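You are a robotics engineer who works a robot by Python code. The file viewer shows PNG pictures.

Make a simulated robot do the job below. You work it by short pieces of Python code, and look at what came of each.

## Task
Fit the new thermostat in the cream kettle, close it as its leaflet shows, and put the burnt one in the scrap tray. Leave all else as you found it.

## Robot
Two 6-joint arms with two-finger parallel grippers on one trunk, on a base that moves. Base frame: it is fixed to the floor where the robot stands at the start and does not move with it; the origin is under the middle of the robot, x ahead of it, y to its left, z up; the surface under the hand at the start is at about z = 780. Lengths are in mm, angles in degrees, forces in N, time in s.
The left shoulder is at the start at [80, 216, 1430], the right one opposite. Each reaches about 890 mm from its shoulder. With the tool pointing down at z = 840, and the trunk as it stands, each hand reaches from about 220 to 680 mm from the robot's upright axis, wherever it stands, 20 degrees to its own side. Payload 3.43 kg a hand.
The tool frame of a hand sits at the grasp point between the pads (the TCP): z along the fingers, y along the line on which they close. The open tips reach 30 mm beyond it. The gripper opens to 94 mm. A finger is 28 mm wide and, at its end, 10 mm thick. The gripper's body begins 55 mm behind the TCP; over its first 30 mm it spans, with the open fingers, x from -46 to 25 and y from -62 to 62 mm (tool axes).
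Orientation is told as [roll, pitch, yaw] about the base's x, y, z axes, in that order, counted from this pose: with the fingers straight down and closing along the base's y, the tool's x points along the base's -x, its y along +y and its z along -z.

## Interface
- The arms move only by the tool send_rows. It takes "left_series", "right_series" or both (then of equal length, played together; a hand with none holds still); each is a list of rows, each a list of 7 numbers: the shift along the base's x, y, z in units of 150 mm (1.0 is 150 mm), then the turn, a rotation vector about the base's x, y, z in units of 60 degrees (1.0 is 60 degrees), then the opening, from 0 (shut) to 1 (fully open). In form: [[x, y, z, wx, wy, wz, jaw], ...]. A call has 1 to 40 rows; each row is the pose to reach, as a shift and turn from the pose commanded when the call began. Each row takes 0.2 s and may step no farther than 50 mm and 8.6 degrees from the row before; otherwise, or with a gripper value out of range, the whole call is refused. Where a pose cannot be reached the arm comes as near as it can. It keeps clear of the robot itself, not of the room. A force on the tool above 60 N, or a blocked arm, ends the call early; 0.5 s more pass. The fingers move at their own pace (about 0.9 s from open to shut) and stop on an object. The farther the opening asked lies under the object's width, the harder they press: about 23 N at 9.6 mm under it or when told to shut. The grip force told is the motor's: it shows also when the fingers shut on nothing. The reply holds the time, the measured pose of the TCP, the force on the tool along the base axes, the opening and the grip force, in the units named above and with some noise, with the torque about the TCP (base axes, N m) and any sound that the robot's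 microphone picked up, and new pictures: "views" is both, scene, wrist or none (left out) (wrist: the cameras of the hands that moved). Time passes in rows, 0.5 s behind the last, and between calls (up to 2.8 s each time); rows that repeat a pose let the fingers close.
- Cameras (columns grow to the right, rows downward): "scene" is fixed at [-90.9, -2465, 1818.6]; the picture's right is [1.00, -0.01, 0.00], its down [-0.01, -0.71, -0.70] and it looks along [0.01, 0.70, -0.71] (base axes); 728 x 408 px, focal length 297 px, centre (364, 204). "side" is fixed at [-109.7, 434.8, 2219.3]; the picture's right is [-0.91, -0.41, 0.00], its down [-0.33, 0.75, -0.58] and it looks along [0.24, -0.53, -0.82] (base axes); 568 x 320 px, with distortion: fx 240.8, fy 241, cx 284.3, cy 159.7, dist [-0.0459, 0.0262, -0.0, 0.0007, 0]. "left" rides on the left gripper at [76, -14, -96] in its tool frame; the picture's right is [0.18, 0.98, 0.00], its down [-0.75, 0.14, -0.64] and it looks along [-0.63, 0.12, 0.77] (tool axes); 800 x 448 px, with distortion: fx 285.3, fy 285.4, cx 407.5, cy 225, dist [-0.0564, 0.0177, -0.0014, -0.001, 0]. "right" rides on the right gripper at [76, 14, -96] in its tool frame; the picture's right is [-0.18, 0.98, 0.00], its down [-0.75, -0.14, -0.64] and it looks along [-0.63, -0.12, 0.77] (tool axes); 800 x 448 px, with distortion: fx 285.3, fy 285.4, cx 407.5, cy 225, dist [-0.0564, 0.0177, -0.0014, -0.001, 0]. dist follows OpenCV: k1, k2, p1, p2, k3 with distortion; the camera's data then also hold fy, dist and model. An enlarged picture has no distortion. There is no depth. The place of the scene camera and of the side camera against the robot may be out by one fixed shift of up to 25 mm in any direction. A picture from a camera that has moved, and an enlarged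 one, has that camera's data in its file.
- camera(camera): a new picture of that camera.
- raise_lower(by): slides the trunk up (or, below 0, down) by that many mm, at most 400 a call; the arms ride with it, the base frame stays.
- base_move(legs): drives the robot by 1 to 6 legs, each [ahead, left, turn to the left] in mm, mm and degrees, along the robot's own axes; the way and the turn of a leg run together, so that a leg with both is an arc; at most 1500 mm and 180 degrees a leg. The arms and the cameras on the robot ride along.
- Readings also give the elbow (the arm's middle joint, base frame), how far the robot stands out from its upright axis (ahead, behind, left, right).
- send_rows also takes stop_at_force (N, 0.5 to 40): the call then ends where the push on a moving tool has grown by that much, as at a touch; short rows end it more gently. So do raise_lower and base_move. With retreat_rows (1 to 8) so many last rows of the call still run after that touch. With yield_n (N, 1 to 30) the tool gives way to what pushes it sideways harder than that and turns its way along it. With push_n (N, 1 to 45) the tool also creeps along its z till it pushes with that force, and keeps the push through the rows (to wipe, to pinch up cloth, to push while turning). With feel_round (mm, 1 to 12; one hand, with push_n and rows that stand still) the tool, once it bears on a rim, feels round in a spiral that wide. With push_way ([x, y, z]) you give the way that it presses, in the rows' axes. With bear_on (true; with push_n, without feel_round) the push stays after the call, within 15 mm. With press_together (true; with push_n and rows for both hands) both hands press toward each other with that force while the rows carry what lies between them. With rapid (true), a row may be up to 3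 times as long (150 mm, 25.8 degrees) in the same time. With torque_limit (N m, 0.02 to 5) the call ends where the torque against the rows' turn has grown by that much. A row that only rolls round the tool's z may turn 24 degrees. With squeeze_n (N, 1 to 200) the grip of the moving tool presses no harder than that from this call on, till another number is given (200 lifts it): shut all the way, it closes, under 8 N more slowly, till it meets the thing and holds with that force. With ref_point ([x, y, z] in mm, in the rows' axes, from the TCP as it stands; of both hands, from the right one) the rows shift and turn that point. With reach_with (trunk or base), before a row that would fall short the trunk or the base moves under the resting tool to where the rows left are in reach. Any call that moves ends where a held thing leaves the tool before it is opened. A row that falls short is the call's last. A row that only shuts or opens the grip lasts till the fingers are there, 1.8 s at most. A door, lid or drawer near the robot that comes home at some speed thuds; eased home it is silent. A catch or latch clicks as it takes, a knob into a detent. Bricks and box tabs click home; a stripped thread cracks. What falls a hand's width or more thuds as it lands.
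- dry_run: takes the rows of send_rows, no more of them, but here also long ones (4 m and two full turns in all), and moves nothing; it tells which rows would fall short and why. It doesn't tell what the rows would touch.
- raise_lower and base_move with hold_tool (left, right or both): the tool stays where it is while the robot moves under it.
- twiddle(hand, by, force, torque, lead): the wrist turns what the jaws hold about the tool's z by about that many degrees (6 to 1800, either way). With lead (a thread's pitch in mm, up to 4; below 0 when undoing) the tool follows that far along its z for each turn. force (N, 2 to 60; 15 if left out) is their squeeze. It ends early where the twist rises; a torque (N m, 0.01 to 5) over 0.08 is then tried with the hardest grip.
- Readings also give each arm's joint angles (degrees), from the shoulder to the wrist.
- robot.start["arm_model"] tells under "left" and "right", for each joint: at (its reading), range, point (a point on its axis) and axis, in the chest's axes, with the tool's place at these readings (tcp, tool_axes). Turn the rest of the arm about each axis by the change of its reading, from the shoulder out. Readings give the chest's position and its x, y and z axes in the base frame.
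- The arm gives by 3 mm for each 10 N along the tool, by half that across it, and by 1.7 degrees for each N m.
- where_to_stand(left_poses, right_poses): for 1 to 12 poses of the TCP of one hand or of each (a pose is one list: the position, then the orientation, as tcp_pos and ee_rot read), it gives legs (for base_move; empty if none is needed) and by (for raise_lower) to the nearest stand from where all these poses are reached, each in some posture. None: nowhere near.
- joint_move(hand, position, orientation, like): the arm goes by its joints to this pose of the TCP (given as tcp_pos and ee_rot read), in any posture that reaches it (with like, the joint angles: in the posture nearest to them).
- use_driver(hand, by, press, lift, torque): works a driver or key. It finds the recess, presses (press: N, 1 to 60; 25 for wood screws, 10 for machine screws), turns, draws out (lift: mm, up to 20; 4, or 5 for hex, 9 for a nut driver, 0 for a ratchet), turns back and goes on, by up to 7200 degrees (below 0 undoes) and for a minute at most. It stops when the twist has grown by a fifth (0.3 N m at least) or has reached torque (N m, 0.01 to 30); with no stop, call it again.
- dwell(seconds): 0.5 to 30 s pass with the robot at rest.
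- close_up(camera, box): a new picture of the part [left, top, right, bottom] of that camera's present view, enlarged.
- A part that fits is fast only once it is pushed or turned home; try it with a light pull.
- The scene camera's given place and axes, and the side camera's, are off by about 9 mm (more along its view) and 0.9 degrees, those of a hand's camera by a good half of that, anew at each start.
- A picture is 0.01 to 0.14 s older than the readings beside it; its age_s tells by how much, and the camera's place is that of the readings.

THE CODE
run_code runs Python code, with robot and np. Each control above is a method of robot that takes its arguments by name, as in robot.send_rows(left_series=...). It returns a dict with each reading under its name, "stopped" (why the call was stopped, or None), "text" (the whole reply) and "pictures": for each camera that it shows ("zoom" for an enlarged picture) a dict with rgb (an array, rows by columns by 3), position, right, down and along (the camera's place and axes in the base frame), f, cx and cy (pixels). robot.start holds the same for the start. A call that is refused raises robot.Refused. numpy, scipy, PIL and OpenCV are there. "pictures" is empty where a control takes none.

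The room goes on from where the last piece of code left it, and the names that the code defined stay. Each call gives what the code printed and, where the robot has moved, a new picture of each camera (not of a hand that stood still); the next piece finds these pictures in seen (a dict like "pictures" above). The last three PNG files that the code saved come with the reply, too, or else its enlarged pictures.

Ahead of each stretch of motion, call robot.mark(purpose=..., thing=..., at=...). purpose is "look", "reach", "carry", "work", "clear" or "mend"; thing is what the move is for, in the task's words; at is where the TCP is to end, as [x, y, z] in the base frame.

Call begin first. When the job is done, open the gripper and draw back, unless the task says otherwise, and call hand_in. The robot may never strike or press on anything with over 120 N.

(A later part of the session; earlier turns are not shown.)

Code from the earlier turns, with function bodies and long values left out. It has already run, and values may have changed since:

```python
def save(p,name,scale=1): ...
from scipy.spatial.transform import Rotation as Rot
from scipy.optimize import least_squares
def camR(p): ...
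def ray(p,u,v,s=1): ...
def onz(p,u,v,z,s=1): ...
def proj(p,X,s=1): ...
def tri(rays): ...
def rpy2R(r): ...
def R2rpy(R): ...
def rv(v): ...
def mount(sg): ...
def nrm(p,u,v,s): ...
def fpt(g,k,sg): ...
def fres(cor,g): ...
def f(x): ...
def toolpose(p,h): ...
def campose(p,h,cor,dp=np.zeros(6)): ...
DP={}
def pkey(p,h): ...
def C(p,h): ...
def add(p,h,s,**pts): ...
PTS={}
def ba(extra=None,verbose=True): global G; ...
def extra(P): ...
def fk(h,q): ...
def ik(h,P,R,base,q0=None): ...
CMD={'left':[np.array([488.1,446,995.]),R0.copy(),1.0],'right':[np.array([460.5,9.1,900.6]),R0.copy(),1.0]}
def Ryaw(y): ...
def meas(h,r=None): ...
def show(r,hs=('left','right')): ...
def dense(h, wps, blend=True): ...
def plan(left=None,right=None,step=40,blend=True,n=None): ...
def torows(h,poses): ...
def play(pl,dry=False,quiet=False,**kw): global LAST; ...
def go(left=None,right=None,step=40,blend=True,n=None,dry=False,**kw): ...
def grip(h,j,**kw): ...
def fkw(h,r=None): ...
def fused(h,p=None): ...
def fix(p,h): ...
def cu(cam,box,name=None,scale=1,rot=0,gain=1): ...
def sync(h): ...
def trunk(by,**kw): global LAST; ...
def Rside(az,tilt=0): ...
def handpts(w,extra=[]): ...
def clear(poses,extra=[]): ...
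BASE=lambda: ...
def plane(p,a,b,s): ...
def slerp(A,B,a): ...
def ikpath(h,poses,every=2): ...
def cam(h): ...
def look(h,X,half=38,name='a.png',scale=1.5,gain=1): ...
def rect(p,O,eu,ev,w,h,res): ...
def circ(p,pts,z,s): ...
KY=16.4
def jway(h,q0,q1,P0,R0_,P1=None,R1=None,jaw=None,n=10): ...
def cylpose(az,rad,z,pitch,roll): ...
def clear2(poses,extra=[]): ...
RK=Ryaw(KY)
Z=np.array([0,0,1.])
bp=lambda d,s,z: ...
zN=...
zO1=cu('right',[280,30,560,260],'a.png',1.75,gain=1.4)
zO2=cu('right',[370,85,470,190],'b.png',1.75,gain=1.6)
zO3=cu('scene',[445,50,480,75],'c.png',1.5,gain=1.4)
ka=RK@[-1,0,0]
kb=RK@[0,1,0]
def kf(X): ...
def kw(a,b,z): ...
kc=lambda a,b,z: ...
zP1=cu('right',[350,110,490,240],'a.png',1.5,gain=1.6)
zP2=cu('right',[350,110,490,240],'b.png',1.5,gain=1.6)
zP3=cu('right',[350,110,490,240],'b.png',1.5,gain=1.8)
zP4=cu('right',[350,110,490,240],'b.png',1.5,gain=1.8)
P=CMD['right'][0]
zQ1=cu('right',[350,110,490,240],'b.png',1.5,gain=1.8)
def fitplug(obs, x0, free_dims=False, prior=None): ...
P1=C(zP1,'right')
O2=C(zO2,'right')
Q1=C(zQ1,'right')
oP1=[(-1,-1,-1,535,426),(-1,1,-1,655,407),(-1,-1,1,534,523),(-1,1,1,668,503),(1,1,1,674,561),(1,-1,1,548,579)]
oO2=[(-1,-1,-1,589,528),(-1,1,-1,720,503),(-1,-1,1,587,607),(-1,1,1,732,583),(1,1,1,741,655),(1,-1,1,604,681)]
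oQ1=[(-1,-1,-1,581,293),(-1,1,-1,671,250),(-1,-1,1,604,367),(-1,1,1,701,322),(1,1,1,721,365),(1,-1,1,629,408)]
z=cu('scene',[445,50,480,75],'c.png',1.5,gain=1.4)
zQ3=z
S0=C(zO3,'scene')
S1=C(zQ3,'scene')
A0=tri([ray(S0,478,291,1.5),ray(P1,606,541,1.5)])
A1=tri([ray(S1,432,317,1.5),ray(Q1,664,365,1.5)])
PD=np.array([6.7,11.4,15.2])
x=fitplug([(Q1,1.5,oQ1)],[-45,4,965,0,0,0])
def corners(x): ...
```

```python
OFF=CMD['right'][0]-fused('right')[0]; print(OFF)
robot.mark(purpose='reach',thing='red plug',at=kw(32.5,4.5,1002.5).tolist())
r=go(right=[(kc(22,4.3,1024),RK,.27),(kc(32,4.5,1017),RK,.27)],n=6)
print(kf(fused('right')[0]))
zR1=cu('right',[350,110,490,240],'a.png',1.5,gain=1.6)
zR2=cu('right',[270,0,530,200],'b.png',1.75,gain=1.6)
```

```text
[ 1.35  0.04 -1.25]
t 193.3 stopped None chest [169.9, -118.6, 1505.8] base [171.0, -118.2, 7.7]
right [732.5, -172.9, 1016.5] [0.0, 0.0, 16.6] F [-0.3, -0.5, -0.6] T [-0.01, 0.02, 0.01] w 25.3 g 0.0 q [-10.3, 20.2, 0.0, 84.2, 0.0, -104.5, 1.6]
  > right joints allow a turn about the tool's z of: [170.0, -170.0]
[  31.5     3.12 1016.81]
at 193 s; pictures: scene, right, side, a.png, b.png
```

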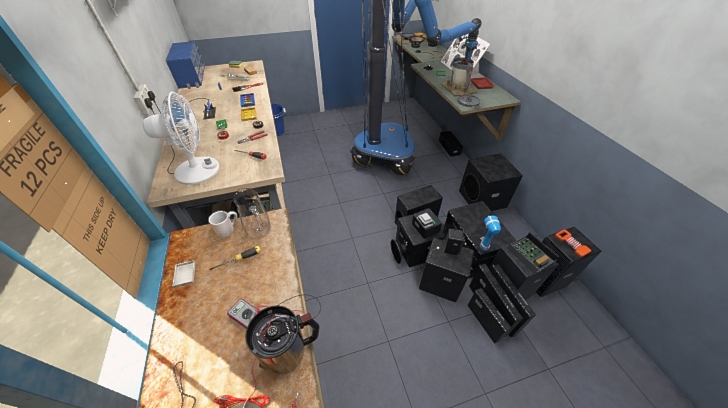

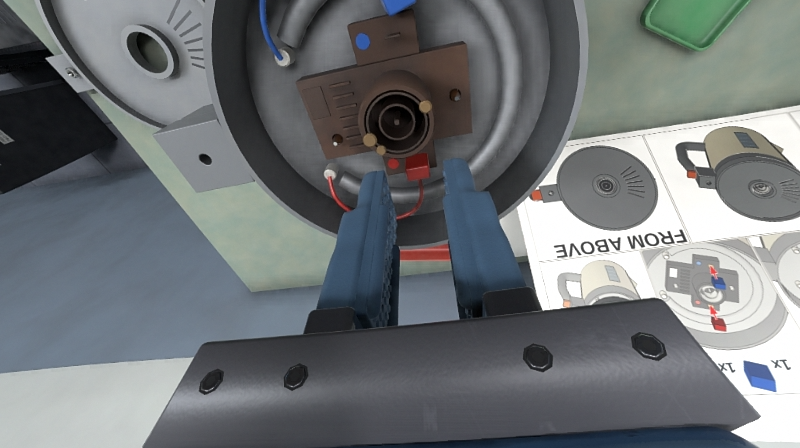

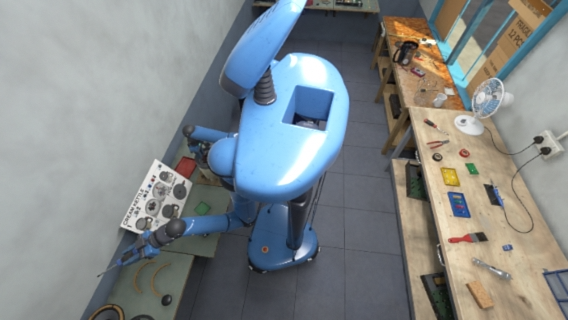

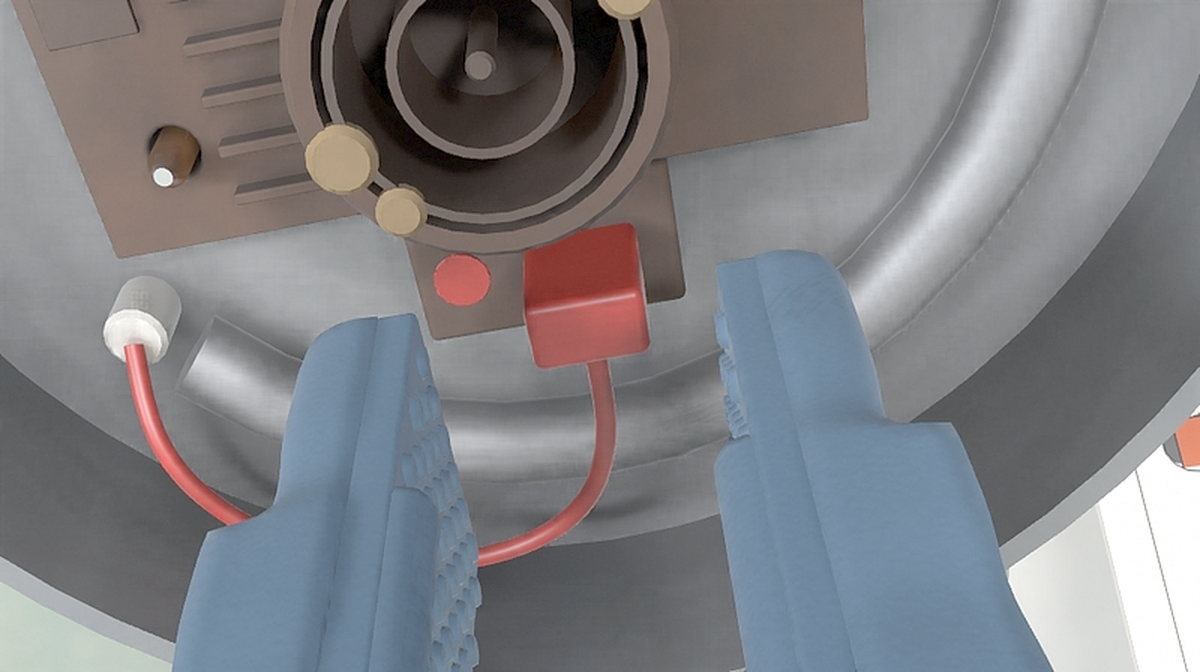

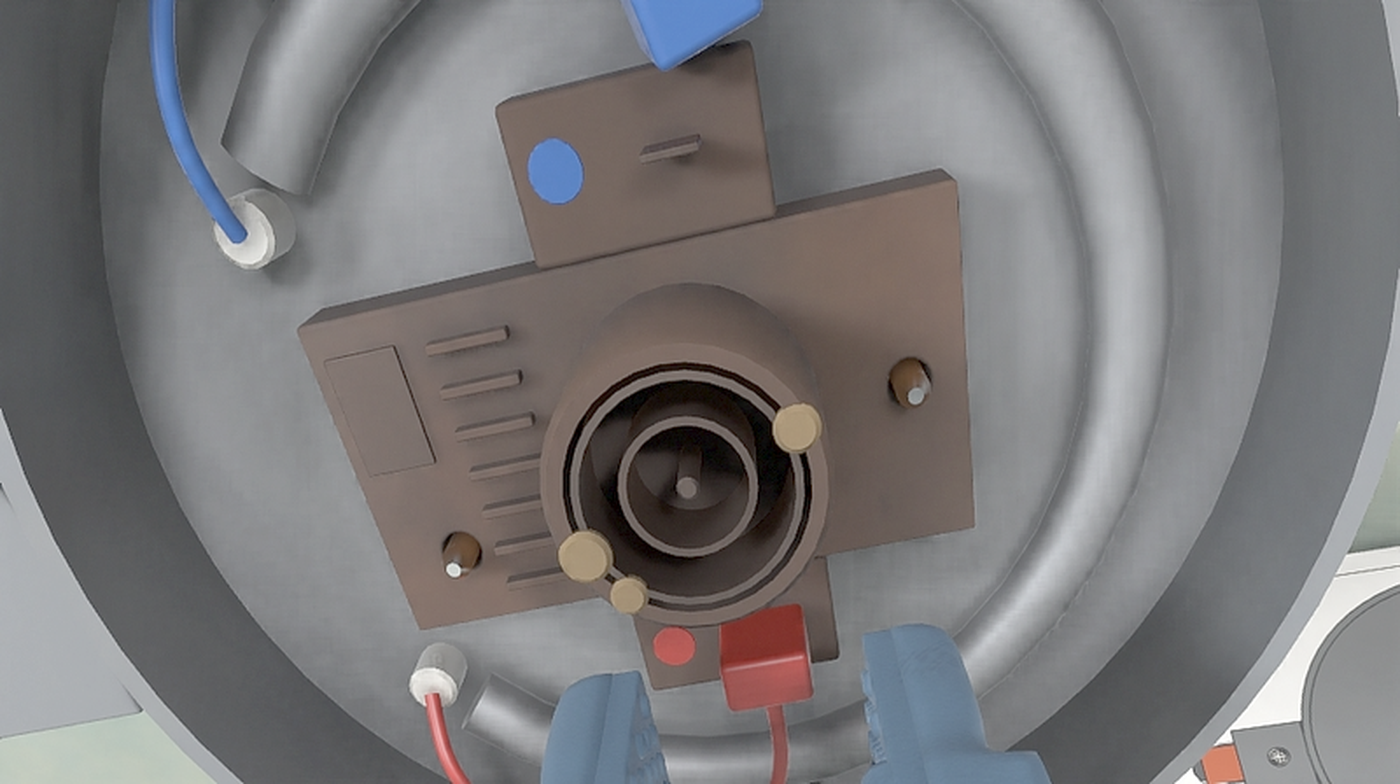

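```python
add(zR2,'right',1.75,o_post=(244,235),o_pin=(686,488),o_cb=(943,168),o_ct=(958,179),o_cb2=(322,309),o_ct2=(297,329),o_bd=(556,171),o_w1=(496,105),o_w3=(538,267),o_w2=(751,41),o_w4=(776,215),o_pB=(916,396),o_pA=(454,569),o_hB=(910,381),o_q3=(762,9),o_q4=(663,71),o_blob=(797,428),o_blob2=(585,557),o_r3=(814,698),o_r4=(730,713),o_tab=(670,154),lf_s=(1277,756))
add(zO2,'right',1.75,o_bd=(515,573),o_w1=(444,504),o_w3=(484,666),o_w2=(764,447),o_w4=(788,613))
add(zO1,'right',1.75,o_pB=(817,561),o_hB=(814,549),o_blob=(751,609),o_blob2=(629,666),o_r3=(759,721),o_r4=(707,727))
add(zQ1,'right',1.5,o_post=(223,474),o_bd=(519,440),o_w1=(468,394),o_w3=(495,502),o_q3=(721,365),o_q4=(629,408),o_tab=(631,459))
add(zN,'side',2.5,o_pA=(708,272),o_pB=(688,392),o_pin=(699,316))
sd=ba(extra)
for n in sd:
    if n.startswith('o_'): print(n,kf(PTS[n]),sd[n])
for z in(zO2,zP1,zP2,zP3,zP4,zQ1,zR2): print(kf(toolpose(z,'right')[0]+DP[pkey(z,'right')][:3]),DP[pkey(z,'right')])
R1=C(zR1,'right'); R2=C(zR2,'right'); ZT=np.mean([PTS[k][2] for k in('o_ct','o_ct2','o_w1','o_w2','o_w3','o_w4')]); print('ZT',ZT)
for nm,uv in [('hA',(175,153)),('rw1',(434,341)),('rw2',(686,295)),('rd',(462,280)),('c',(119,258)),('c',(869,120)),('pb',(634,222))]: print(nm,kf(onz(R1,*uv,ZT,1.5)))
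x=fitplug([(R1,1.5,[(-1,1,-1,635,221),(-1,-1,1,524,310),(-1,1,1,645,290),(1,1,1,651,350),(1,-1,1,536,369)])],[28,4,970,0,0,0],prior=lambda x:[(x[2]-ZT-7.6)/.1])
for uv in[(620,388),(700,362),(560,398)]: print('el',kf(onz(R1,*uv,ZT-9,1.5)))
for uv in[(1088,320),(1168,320),(1282,150)]: print('el side',kf(onz(R2,*uv,ZT-7,1.75)),kf(onz(R2,*uv,ZT-9.6,1.75)))
```

```text
right [-1.76 -5.61 10.17  0.02  0.2  -0.3 ] +- [0.34 0.11 0.53 0.03 0.07 0.05]
left [ 4.58 -0.41 -1.55  0.   -0.18  0.03] +- [0.39 0.17 0.54 0.04 0.07 0.05]
side [-1.8   0.72 -8.41  0.15 -0.12 -0.58] +- [3.21 3.56 3.38 0.13 0.13 0.07]
scene [  3.25 -14.28  18.48  -0.48  -0.09  -0.31] +- [5.61 4.62 6.19 0.11 0.13 0.1 ]
big res [('t_nr', 'scene', [2.6, -2.0]), ('screw', 'right', [-0.3, -2.3])]
o_bd [-30.63  -9.57 963.04] [0.41 0.2  0.82]
o_blob [ -6.57  12.56 986.89] [0.5  0.25 0.95]
o_blob2 [  3.41 -12.92 986.27] [0.61 0.23 1.01]
o_cb [-22.19  33.57 953.33] [0.4  0.26 0.82]
o_cb2 [-20.88 -44.15 953.56] [0.48 0.25 0.85]
o_ct [-22.22  33.72 962.75] [0.4  0.27 0.79]
o_ct2 [-20.65 -44.42 962.42] [0.48 0.26 0.82]
o_hB [ -2.55  26.96 964.08] [0.5  0.31 1.07]
o_pA [  8.94 -33.91 968.65] [1.29 0.64 2.62]
o_pB [ -1.64  27.19 967.23] [0.46 0.28 0.91]
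o_pb2 [-33.73   9.09 962.93] [0.76 0.27 1.47]
o_pin [ -1.5   -0.26 984.1 ] [0.46 0.21 0.82]
o_post [-30.73 -46.65 961.08] [0.45 0.26 0.81]
o_pt3 [-28.38   9.19 979.49] [0.71 0.26 1.18]
o_pt4 [-27.39  -2.13 978.39] [0.72 0.22 1.16]
o_q3 [-40.45  14.7  969.09] [0.37 0.22 0.81]
o_q4 [-37.46   4.19 970.28] [0.38 0.21 0.81]
o_r3 [ 30.64  10.3  978.29] [0.86 0.32 1.25]
o_r4 [ 31.94  -1.25 976.61] [0.9  0.27 1.28]
o_tab [-30.65   3.48 970.3 ] [0.4  0.21 0.81]
o_w1 [-37.41 -14.42 961.82] [0.4  0.21 0.83]
o_w2 [-37.98  13.41 962.59] [0.38 0.22 0.83]
o_w3 [-21.98 -14.24 962.78] [0.44 0.21 0.83]
o_w4 [-22.35  13.52 963.  ] [0.42 0.22 0.84]
o_wb2 [-37.43  13.15 952.66] [0.78 0.3  1.68]
[ -39.44    5.24 1044.8 ] [ 0.54 -0.24 -0.56 -0.02 -0.06  0.01]
[-35.14   2.95 994.93] [ 0.24 -0.02 -0.37 -0.   -0.    0.01]
[-35.11   3.53 995.03] [-0.09  0.02 -0.14  0.01  0.01 -0.  ]
[ -35.31    3.09 1008.1 ] [ 0.6   0.13  0.2   0.01 -0.01 -0.04]
[-50.52  -0.06 993.51] [-0.65 -0.29  0.36  0.01  0.    0.  ]
[ -51.36    1.03 1022.52] [-0.42  0.55  0.12 -0.   -0.    0.01]
[  31.41    3.71 1017.35] [-0.26  0.54  0.53  0.02  0.03  0.  ]
ZT 962.55887367896
hA [  9.21 -34.04 962.56]
rw1 [ 34.6  -13.14 962.56]
rw2 [ 33.83  14.63 962.56]
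rd [ 27.93  -8.61 962.56]
c [ 19.16 -43.61 962.56]
c [ 17.89  34.5  962.56]
pb [ 24.56  10.26 962.56]
[ 27.74   4.63 970.17  -0.08  -0.3   -0.06] +- [0.12 0.09 0.1  0.71 0.79 0.79] res 1.4
el [ 49.62   5.72 953.56]
el [ 47.74  15.48 953.56]
el [ 49.75  -1.56 953.56]
el side [ -3.38  50.2  955.56] [ -2.69  50.87 952.96]
el side [ -1.65  60.   955.56] [ -0.92  60.84 952.96]
el side [-17.52  71.35 955.56] [-17.08  72.4  952.96]
at 193 s; pictures: none, as the robot has not moved
```

```python
kd=lambda a,b,z:ka*a+kb*b+Z*z
RED_CMD=CMD['right'][0]+kd(.8,.9,-14.8); RK1=Ryaw(KY+.7)
r=go(right=[(RED_CMD,RK1,.27)],n=4,quiet=True)
r=grip('right',0); print(kf(fused('right')[0])); RED_true=fused('right')
zS1=cu('right',[350,110,490,240],'a.png',1.5,gain=1.6)
robot.mark(purpose='work',thing='red plug (pull off)',at=(RED_CMD+Z*13).tolist())
r=go(right=[(RED_CMD+Z*13,RK1,0)],n=5,stop_at_force=25)
print(kf(fused('right')[0]))
zS2=cu('right',[350,110,490,240],'b.png',1.5,gain=1.6)
```

```text
t 195.4 stopped None chest [170.2, -118.6, 1505.8] base [171.0, -118.2, 7.7]
right [733.7, -170.2, 1001.2] [0.0, 0.1, 17.1] F [1.3, 0.4, 1.4] T [-0.07, -0.01, 0.01] w 11.1 g 22.8 q [-10.4, 20.1, 0.0, 81.6, 0.0, -101.8, 1.2]
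  > left_mean force: [0.05, -0.07, -0.87]
  > right_mean force: [0.48, 0.18, 0.07]
  > right joints allow a turn about the tool's z of: [170.0, -170.0]
[  32.58    4.43 1001.89]
t 196.9 stopped None chest [169.9, -118.7, 1505.8] base [171.0, -118.2, 7.7]
right [732.2, -170.5, 1014.3] [0.0, 0.1, 17.1] F [0.1, 0.0, 0.2] T [0.03, -0.02, -0.01] w 11.1 g 22.9 q [-10.5, 20.4, 0.0, 83.4, 0.0, -104.0, 1.3]
  > right joints allow a turn about the tool's z of: [170.0, -170.0]
  > heard: pop
[  32.37    5.06 1014.15]
at 197 s; pictures: scene, right, side, a.png, b.png
```

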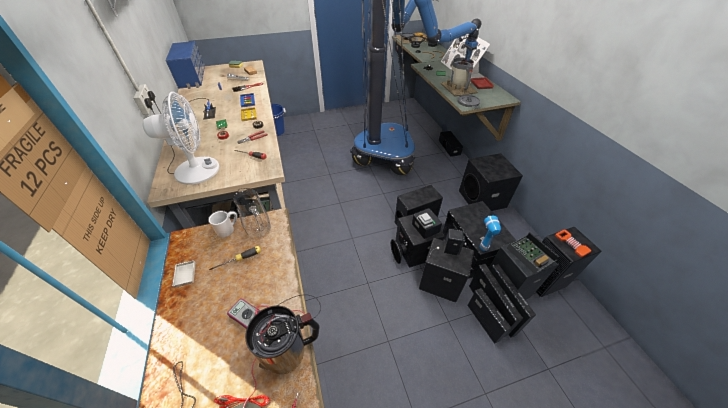

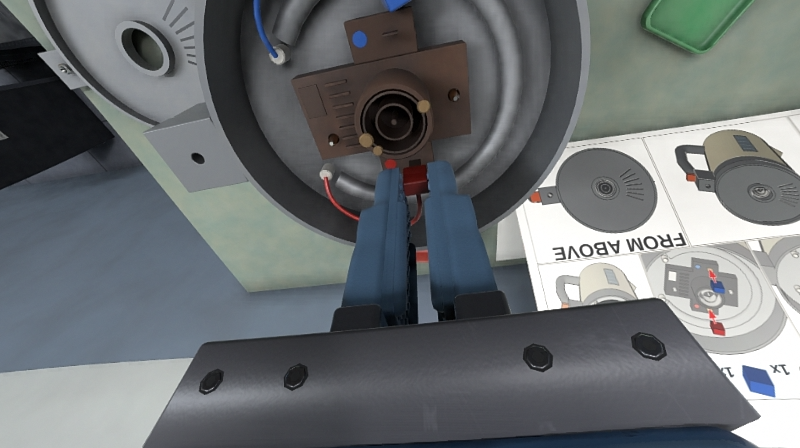

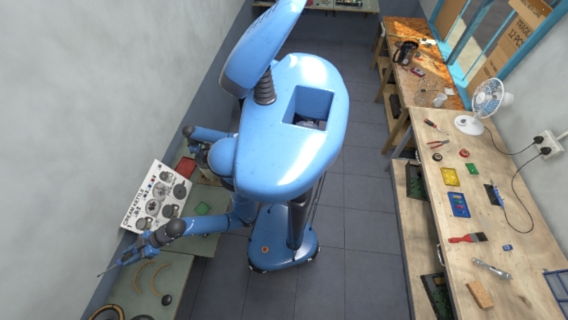

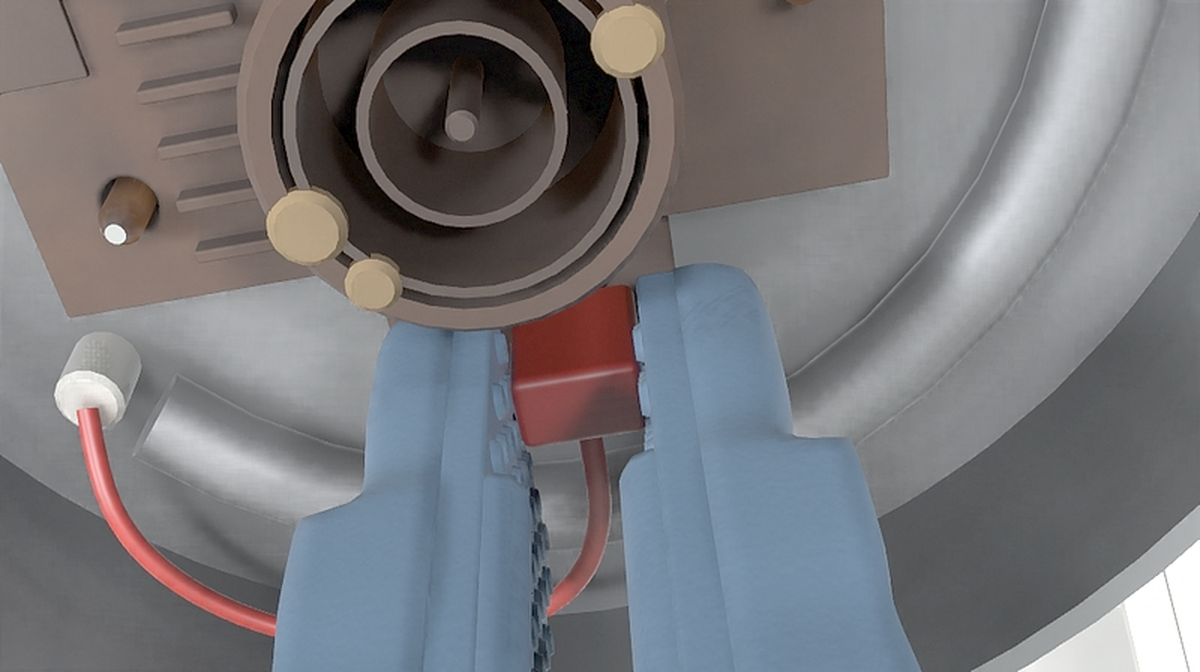

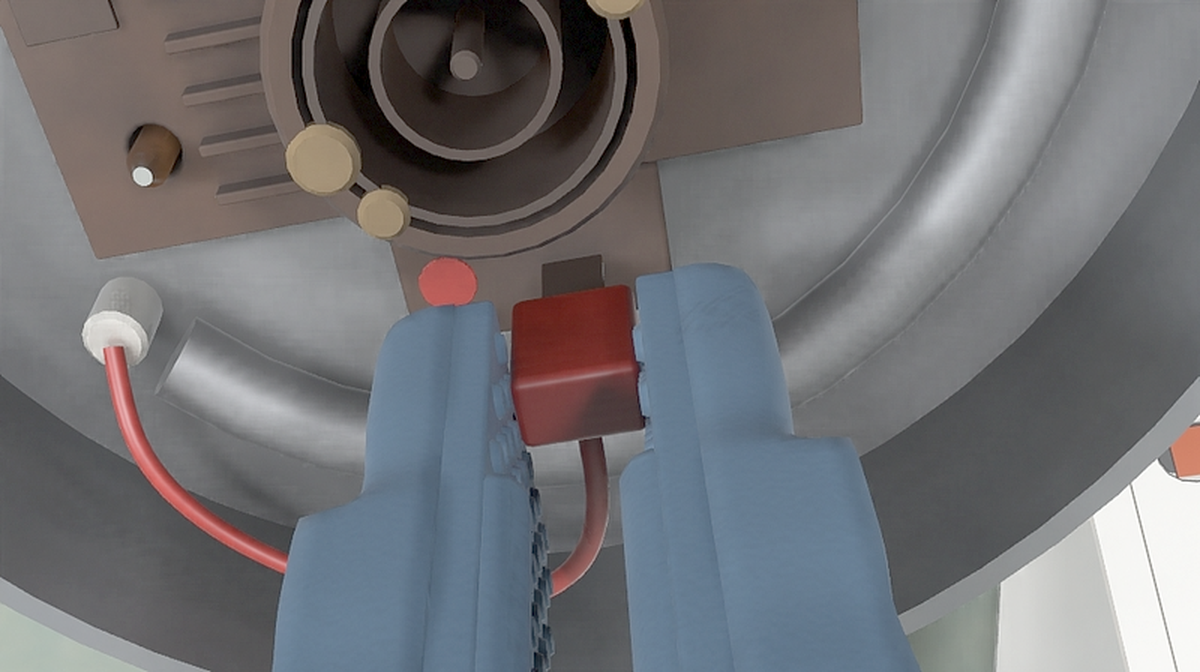

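```python
RPUT=RED_CMD+kd(14.7,.8,0); RRP=Ryaw(KY-13)
robot.mark(purpose='carry',thing='red plug (aside)',at=(RPUT-Z*10).tolist())
r=go(right=[(RPUT+Z*13,RRP,0),(RPUT-Z*11,RRP,0)],n=12,blend=5,stop_at_force=2)
print(kf(fused('right')[0]))
zS3=cu('right',[350,110,490,240],'b.png',1.5,gain=1.6)
```

```text
(CMD reset to measured)
t 200.1 stopped stopped in row 12 (right hand): the force on the tool changed by as much as was asked; the commanded pose now lies on the row's line, as far along as the tool got chest [169.8, -118.6, 1505.8] base [171.0, -118.2, 7.7]
right [746.2, -164.0, 997.7] [-0.1, 0.1, 3.4] F [0.1, 0.4, 2.1] T [0.0, 0.04, 0.0] w 11.1 g 23.3 q [-10.6, 22.8, 0.0, 76.7, -0.1, -99.6, 15.1]
  > right joints allow a turn about the tool's z of: [150.0, -180.0]
  > stopped in row 12 (right hand): the force on the tool changed by as much as was asked; the commanded pose now lies on the row's line, as far along as the tool got
[ 48.01   6.34 997.4 ]
at 200 s; pictures: scene, right, side, b.png
```

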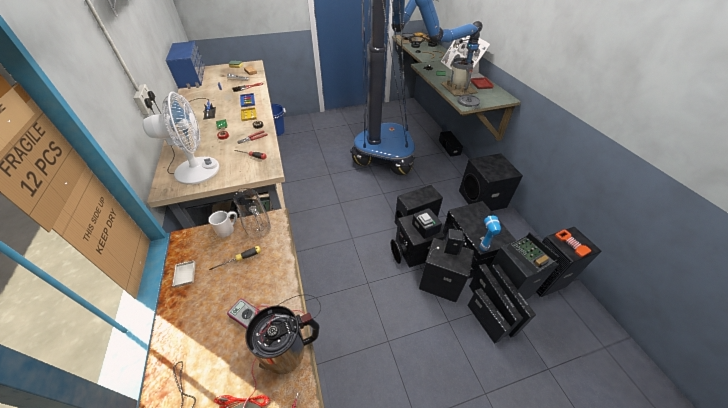

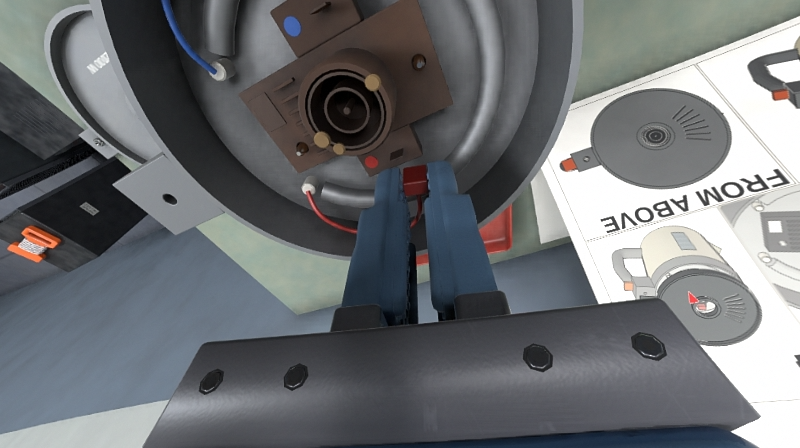

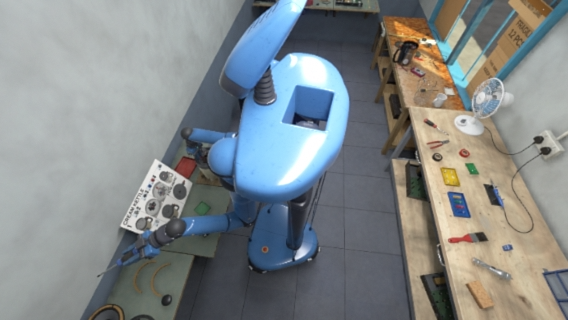

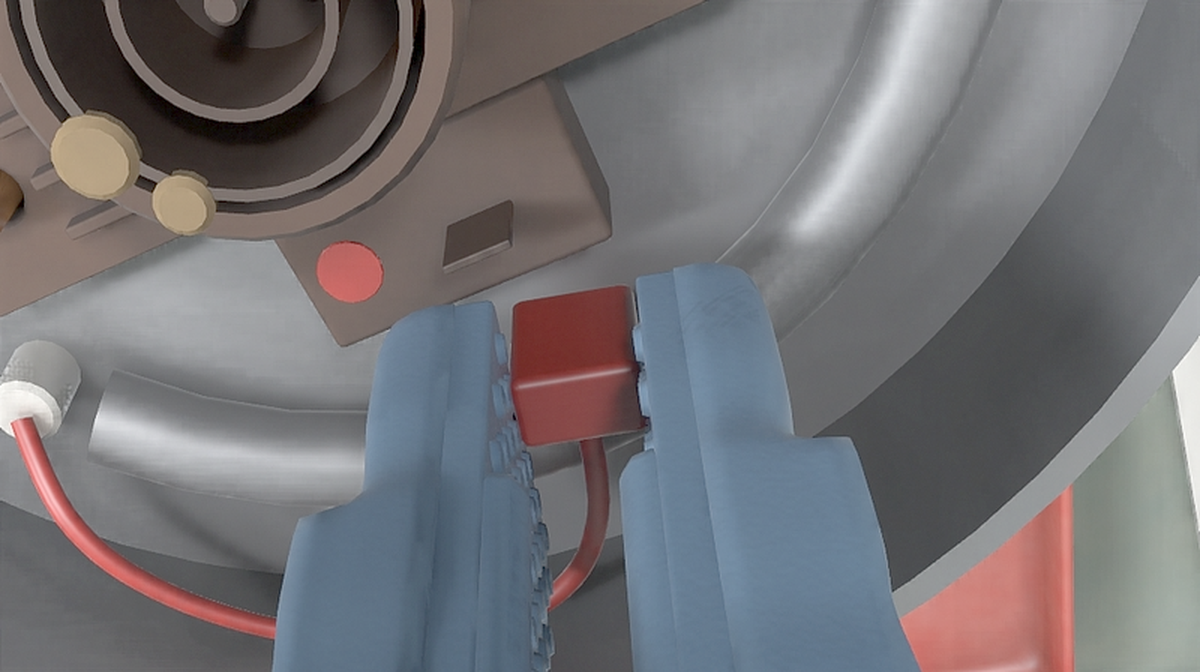

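```python
zS4=cu('right',[200,0,500,230],'a.png',1.75,gain=1.6)
add(zR1,'right',1.5,o_rd=(462,280),o_rw1=(434,341),o_rw2=(686,295),o_rpost=(135,337),o_c3=(119,258),o_c4=(869,120))
add(zS1,'right',1.5,o_pin=(461,126),o_pA=(115,234),o_rpost=(89,400),o_c3=(69,317),o_c4=(890,176),o_blob=(628,43),o_blob2=(304,228))
add(zS2,'right',1.5,o_pin=(464,66),o_pA=(143,176),o_rpost=(114,339),o_c3=(97,259),o_c4=(863,124),o_blob2=(322,161),o_rd=(448,283))
add(zS3,'right',1.5,o_pin=(221,10),o_rd=(350,272),o_rw1=(340,347),o_rw2=(612,237),o_blob2=(92,159))
sd=ba(extra,False)
for n in sd:
    if n.startswith('o_r') or n in('o_c3','o_c4','o_pA'): print(n,kf(PTS[n]),sd[n])
tp=lambda z:kf(toolpose(z,'right')[0]+DP.get(pkey(z,'right'),np.zeros(6))[:3])
for z in(zR2,zS1,zS2,zS3): print(tp(z))
oS=[(-1,-1,-1,513,304),(-1,1,-1,629,284),(-1,-1,1,512,386),(-1,1,1,640,364),(1,1,1,646,427),(1,-1,1,526,448)]
x1=fitplug([(C(zS1,'right'),1.5,oS)],[28,4,970,0,0,0],prior=lambda x:[(x[2]-ZT-7.6)/.1])
dz=tp(zS3)[2]-tp(zS1)[2]
x=fitplug([(C(zS3,'right'),1.5,oS)],[40,4,965,0,0,0],prior=lambda x:[(x[2]-ZT-7.6-dz)/.1]); c=corners(x); print(c[:4],np.hypot(c[:4,0]+1.5,c[:4,1]))
S3=C(zS3,'right')
for uv,z in[((113,371),953),((89,448),957),((92,459),953),((720,262),953),((820,160),953)]: X=kf(onz(S3,*uv,z,1.5)); print(X,np.hypot(X[0]+1.5,X[1]))
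```

```text
o_c3 [ 19.54 -44.13 961.51] [1.72 0.84 3.09]
o_c4 [ 19.24  34.96 959.2 ] [1.5  1.11 3.87]
o_pA [  8.94 -33.96 968.63] [1.06 0.52 2.1 ]
o_r3 [ 30.54  10.25 978.36] [0.82 0.3  1.23]
o_r4 [ 31.82  -1.3  976.71] [0.86 0.25 1.25]
o_rd [ 28.21  -8.77 961.74] [0.66 0.2  1.13]
o_rpost [ 29.6  -46.26 960.09] [1.96 0.82 3.14]
o_rw1 [ 34.72 -13.25 962.01] [0.75 0.22 1.21]
o_rw2 [ 34.54  14.56 961.32] [0.83 0.28 1.5 ]
[  31.41    3.65 1017.29]
[  32.69    4.56 1001.66]
[  32.58    4.81 1014.37]
[ 47.77   6.83 997.7 ]
[ 27.78   4.4  970.13  -0.55  -1.08   1.  ] +- [0.09 0.06 0.1  0.5  0.55 0.64] res 2.7
[ 42.95   7.76 966.17  -0.68  -1.11 -12.71] +- [0.09 0.07 0.1  0.5  0.55 0.64] res 2.7
[[ 38.55   2.82 958.58]
 [ 41.06  13.94 958.44]
 [ 45.09   1.35 958.71]
 [ 47.6   12.47 958.57]] [40.15 44.79 46.61 50.66]
[ 32.17 -39.48 953.  ] 51.888139112111325
[ 37.34 -44.82 957.  ] 59.305253320890166
[ 40.56 -47.76 953.  ] 63.64321040547673
[ 45.11  22.1  953.  ] 51.58021689207054
[ 38.89  33.99 953.  ] 52.78888724384443
at 200 s; pictures: a.png
```

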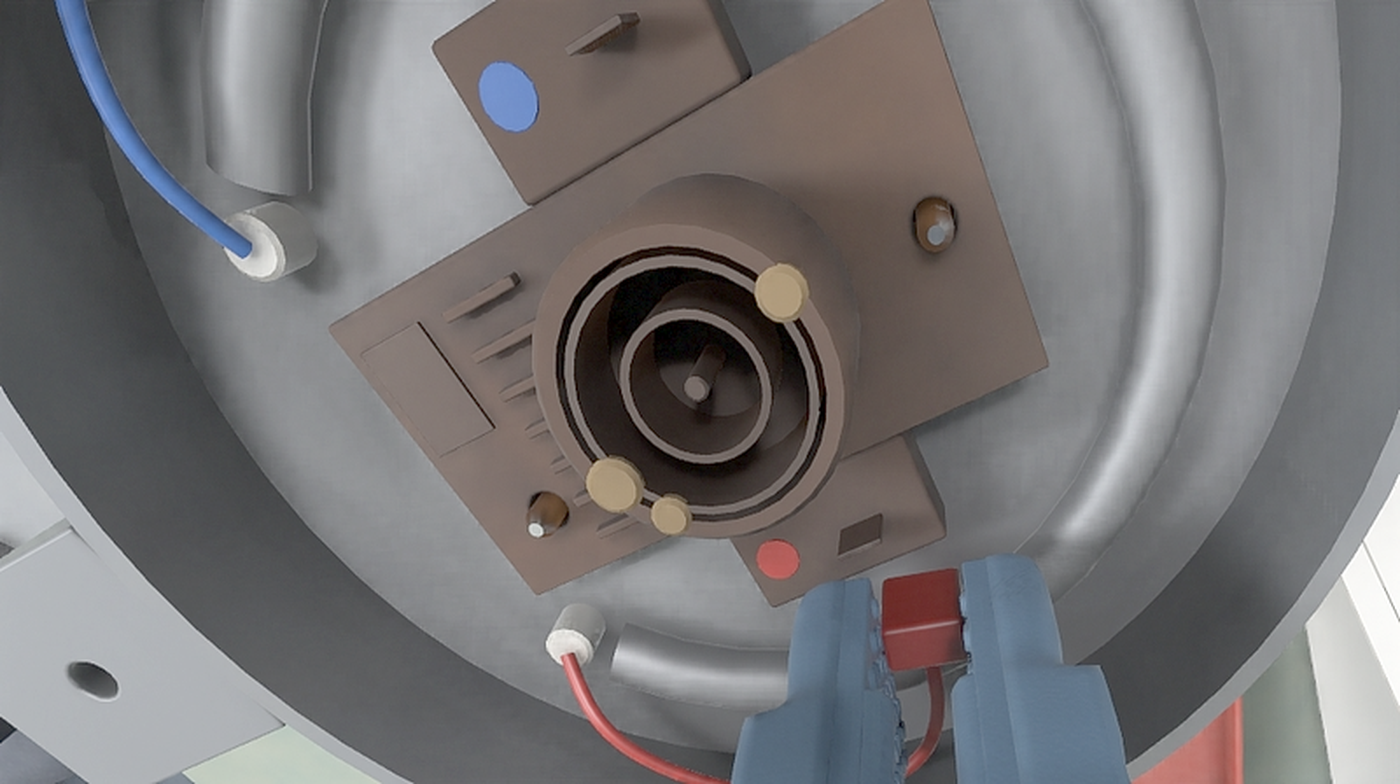

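```python
CMD['right'][0]=kw(*tp(zS3))+OFF; P=CMD['right'][0]
robot.mark(purpose='clear',thing='red plug',at=(P+Z*28).tolist())
r=play({'right':[(P,RRP,.17)]*3+[(P+Z*2,RRP,.18),(P+Z*10,RRP,.18),(P+Z*20,RRP,.2)]},quiet=True)
zT0=cu('right',[350,110,490,240],'c.png',1.5,gain=1.6)
robot.mark(purpose='reach',thing='burnt thermostat',at=kw(-1.5,0,1000).tolist())
RT=Ryaw(KY+1.1)
r=go(right=[(kc(35,4,1030),slerp(RRP,RT,.3),.32),(kc(-1.5,0,1030),RT,.5)],n=6)
print(kf(fused('right')[0]))
zT1=cu('right',[290,50,530,240],'b.png',1.75,gain=1.6)
```

```text
t 204.8 stopped None chest [169.9, -118.7, 1505.8] base [171.0, -118.2, 7.7]
right [703.7, -184.3, 1027.2] [0.0, 0.1, 17.5] F [0.2, 1.1, 0.1] T [-0.03, -0.01, 0.0] w 48.1 g 0.0 q [-9.9, 15.4, 0.0, 93.3, 0.0, -108.7, 0.5]
  > right joints allow a turn about the tool's z of: [170.0, -170.0]
[  -0.16   -0.59 1028.19]
at 205 s; pictures: scene, right, side, c.png, b.png
```

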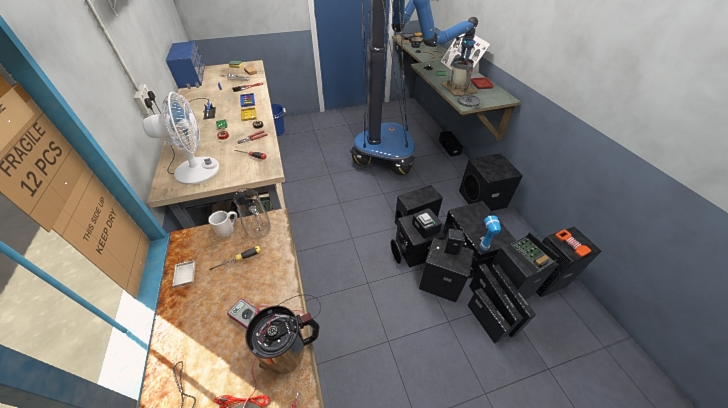

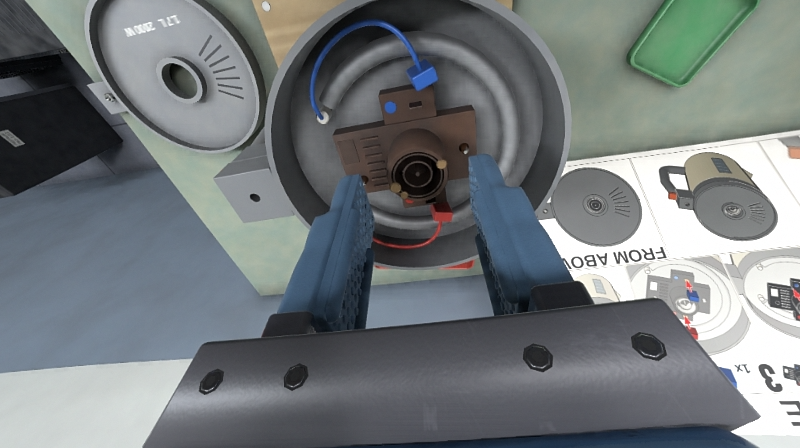

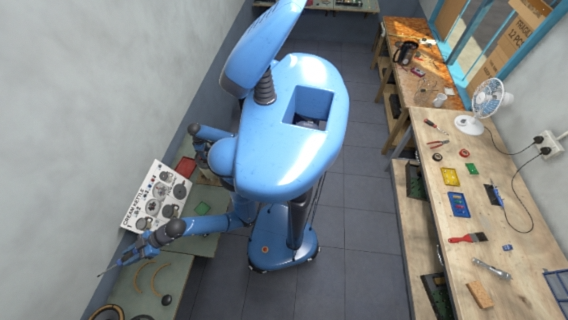

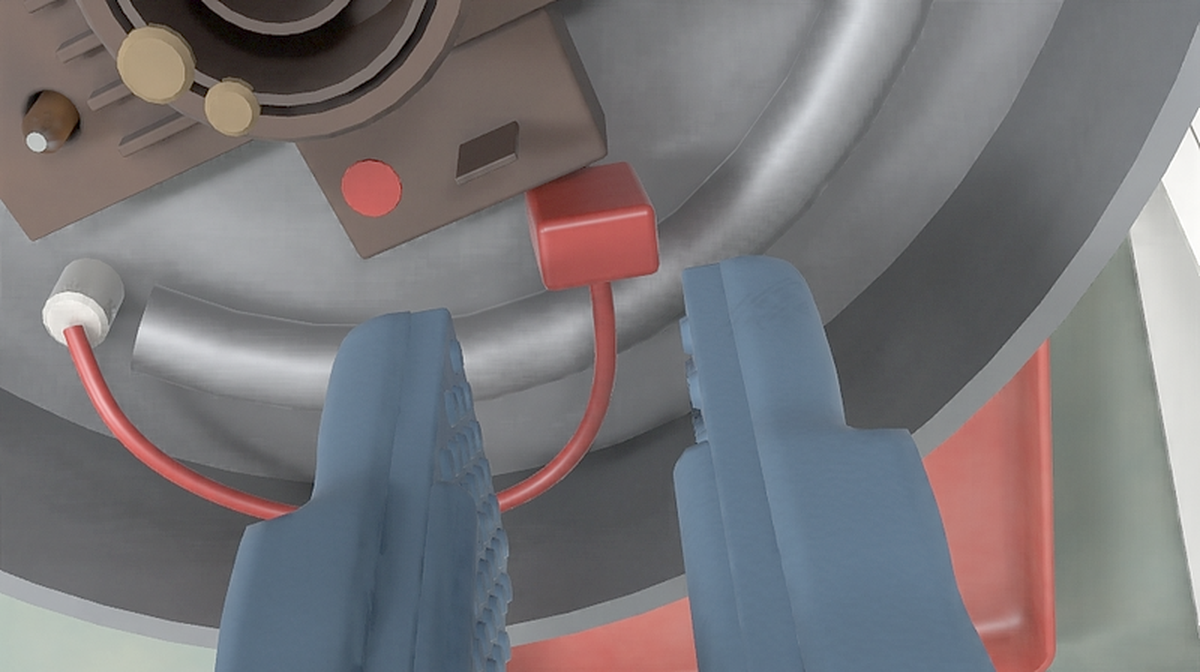

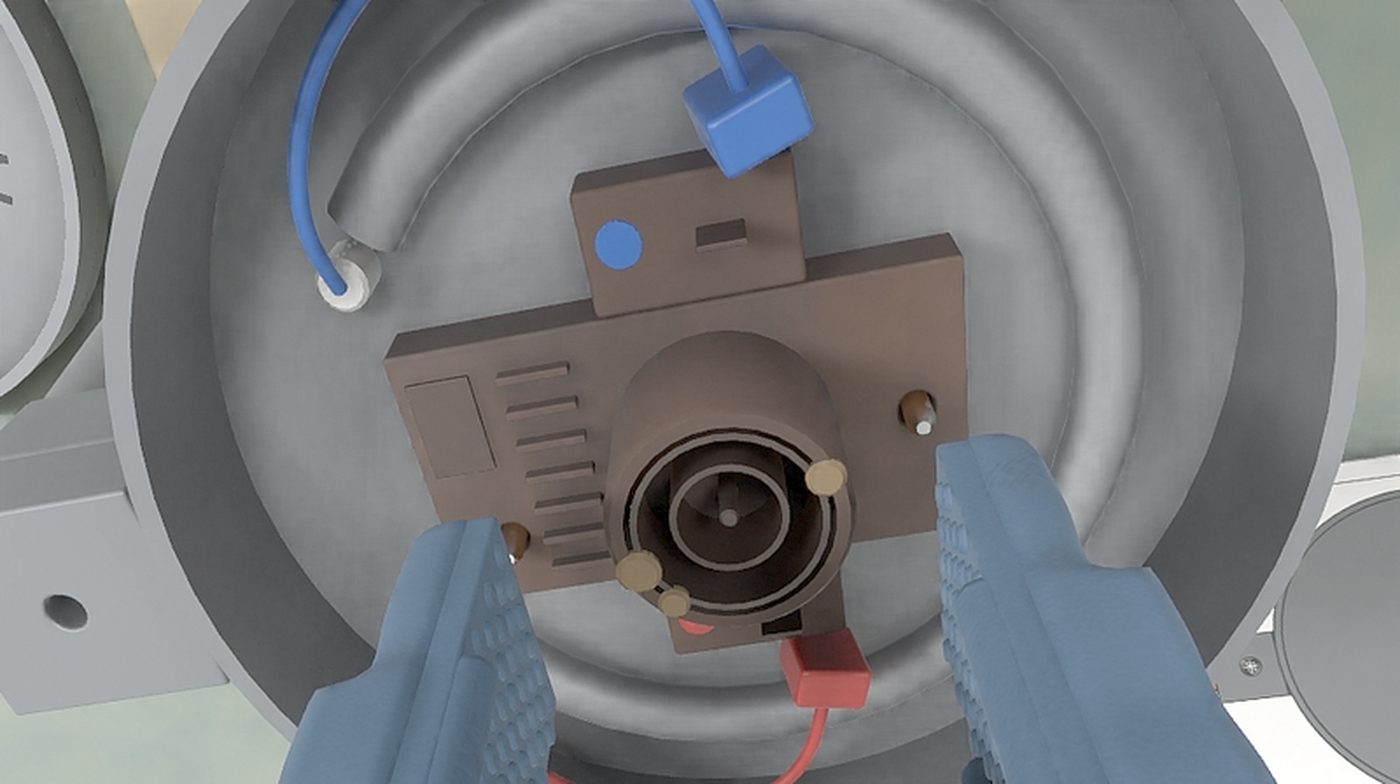

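```python
add(zT1,'right',1.75,o_post=(343,286),o_pin=(728,517),o_cb=(949,233),o_ct=(964,256),o_cb2=(396,334),o_ct2=(385,359),o_bd=(619,244),o_w3=(596,317),o_w4=(806,279),o_pB=(924,427),o_q3=(816,129),o_q4=(729,179),o_blob=(827,479),o_blob2=(638,572),o_rw1=(676,655),lf_s=(1250,665))
add(zT0,'right',1.5,o_pA=(37,142),o_c3=(32,240),o_rd=(372,188),o_rw1=(365,260),o_rw2=(607,155),o_blob2=(155,66),o_rpost=(76,320))
sd=ba(extra,False); print(tp(zT0),tp(zT1))
T0=C(zT0,'right'); T1=C(zT1,'right')
PD=np.array([6.8,11.5,15.2])
xr=fitplug([(T0,1.5,[(-1,1,-1,627,161),(-1,-1,1,538,231),(-1,1,1,655,207),(1,1,1,660,271),(1,-1,1,547,292)]),(T1,1.75,[(-1,1,-1,849,627),(-1,-1,1,797,676),(-1,1,1,872,672),(1,1,1,865,708),(1,-1,1,795,710)])],[42,8,962,0,0,-14]); print(corners(xr))
xb=fitplug([(C(zQ1,'right'),1.5,oQ1),(T1,1.75,[(-1,-1,-1,682,92),(-1,1,-1,764,43),(-1,-1,1,705,129),(-1,1,1,797,79),(1,1,1,816,129),(1,-1,1,729,179)]),(C(zR2,'right'),1.75,[(1,1,1,762,9),(1,-1,1,663,71)])],[-42,8,962,0,0,14]); print(corners(xb))
for n in('o_pin','o_pA','o_pB','o_rw1','o_rw2','o_w1','o_w2','o_cb','o_ct'): print(n,kf(PTS[n]))
```

```text
[  47.31    6.49 1016.49] [  -0.5    -0.52 1027.97]
[ 40.02   9.99 963.16  -7.44  -5.73 -13.72] +- [0.22 0.08 0.38 0.54 0.62 0.64] res 2.8
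[[ 35.81   4.14 956.06]
 [ 38.66  15.18 954.58]
 [ 42.38   2.53 956.74]
 [ 45.23  13.57 955.26]
 [ 34.82   6.4  971.06]
 [ 37.66  17.45 969.57]
 [ 41.39   4.8  971.73]
 [ 44.24  15.84 970.25]]
[-42.91   7.85 962.88  -6.99   6.55  14.98] +- [0.08 0.05 0.2  0.44 0.43 0.45] res 4.9
[[-45.21   0.37 956.47]
 [-48.32  11.35 955.08]
 [-38.69   2.11 955.7 ]
 [-41.79  13.1  954.31]
 [-44.03   2.6  971.46]
 [-47.13  13.58 970.07]
 [-37.5    4.34 970.68]
 [-40.6   15.33 969.3 ]]
o_pin [ -1.49  -0.31 984.02]
o_pA [  8.92 -34.   968.72]
o_pB [ -1.69  27.09 967.44]
o_rw1 [ 34.79 -13.35 961.94]
o_rw2 [ 34.    14.49 962.39]
o_w1 [-37.48 -14.45 961.93]
o_w2 [-38.03  13.35 962.75]
o_cb [-22.19  33.45 953.44]
o_ct [-22.2   33.6  962.85]
at 205 s; pictures: none, as the robot has not moved
```

```python
OFF=CMD['right'][0]-kw(*tp(zT1)); print(OFF)
TH_CMD=kc(-1.6,-.1,1001.5)
r=go(right=[(TH_CMD,RT,.46)],n=4,quiet=True)
r=grip('right',0); print(kf(fused('right')[0]))
zU1=cu('right',[290,50,530,240],'a.png',1.75,gain=1.6)
robot.mark(purpose='work',thing='burnt thermostat (pull off)',at=(TH_CMD+Z*50).tolist())
r=go(right=[(TH_CMD+Z*24,RT,0)],n=6,stop_at_force=25)
print(kf(fused('right')[0]))
zU2=cu('right',[290,50,530,240],'b.png',1.75,gain=1.6)
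```

```text
[0.25 0.26 0.78]
t 207.2 stopped None chest [169.6, -118.3, 1505.9] base [170.9, -118.2, 7.7]
right [701.2, -184.0, 1000.7] [0.0, 0.2, 17.5] F [-0.3, 0.5, 0.1] T [0.01, 0.0, 0.02] w 30.5 g 22.5 q [-10.0, 14.5, 0.0, 89.7, 0.0, -104.4, 0.5]
  > left_mean force: [0.11, 0.01, -0.72]
  > right_mean force: [-0.26, 0.92, 0.03]
  > right joints allow a turn about the tool's z of: [170.0, -170.0]
[  -2.42    0.24 1001.79]
t 209.0 stopped None chest [169.7, -118.6, 1505.8] base [171.0, -118.2, 7.7]
right [700.1, -186.0, 1026.6] [-0.1, 0.2, 17.5] F [0.3, -0.6, -0.1] T [0.03, -0.04, -0.01] w 30.5 g 23.1 q [-9.9, 15.2, 0.0, 93.3, 0.0, -108.6, 0.4]
  > right joints allow a turn about the tool's z of: [170.0, -170.0]
  > heard: pop
[  -2.46   -0.66 1026.78]
at 209 s; pictures: scene, right, side, a.png, b.png
```

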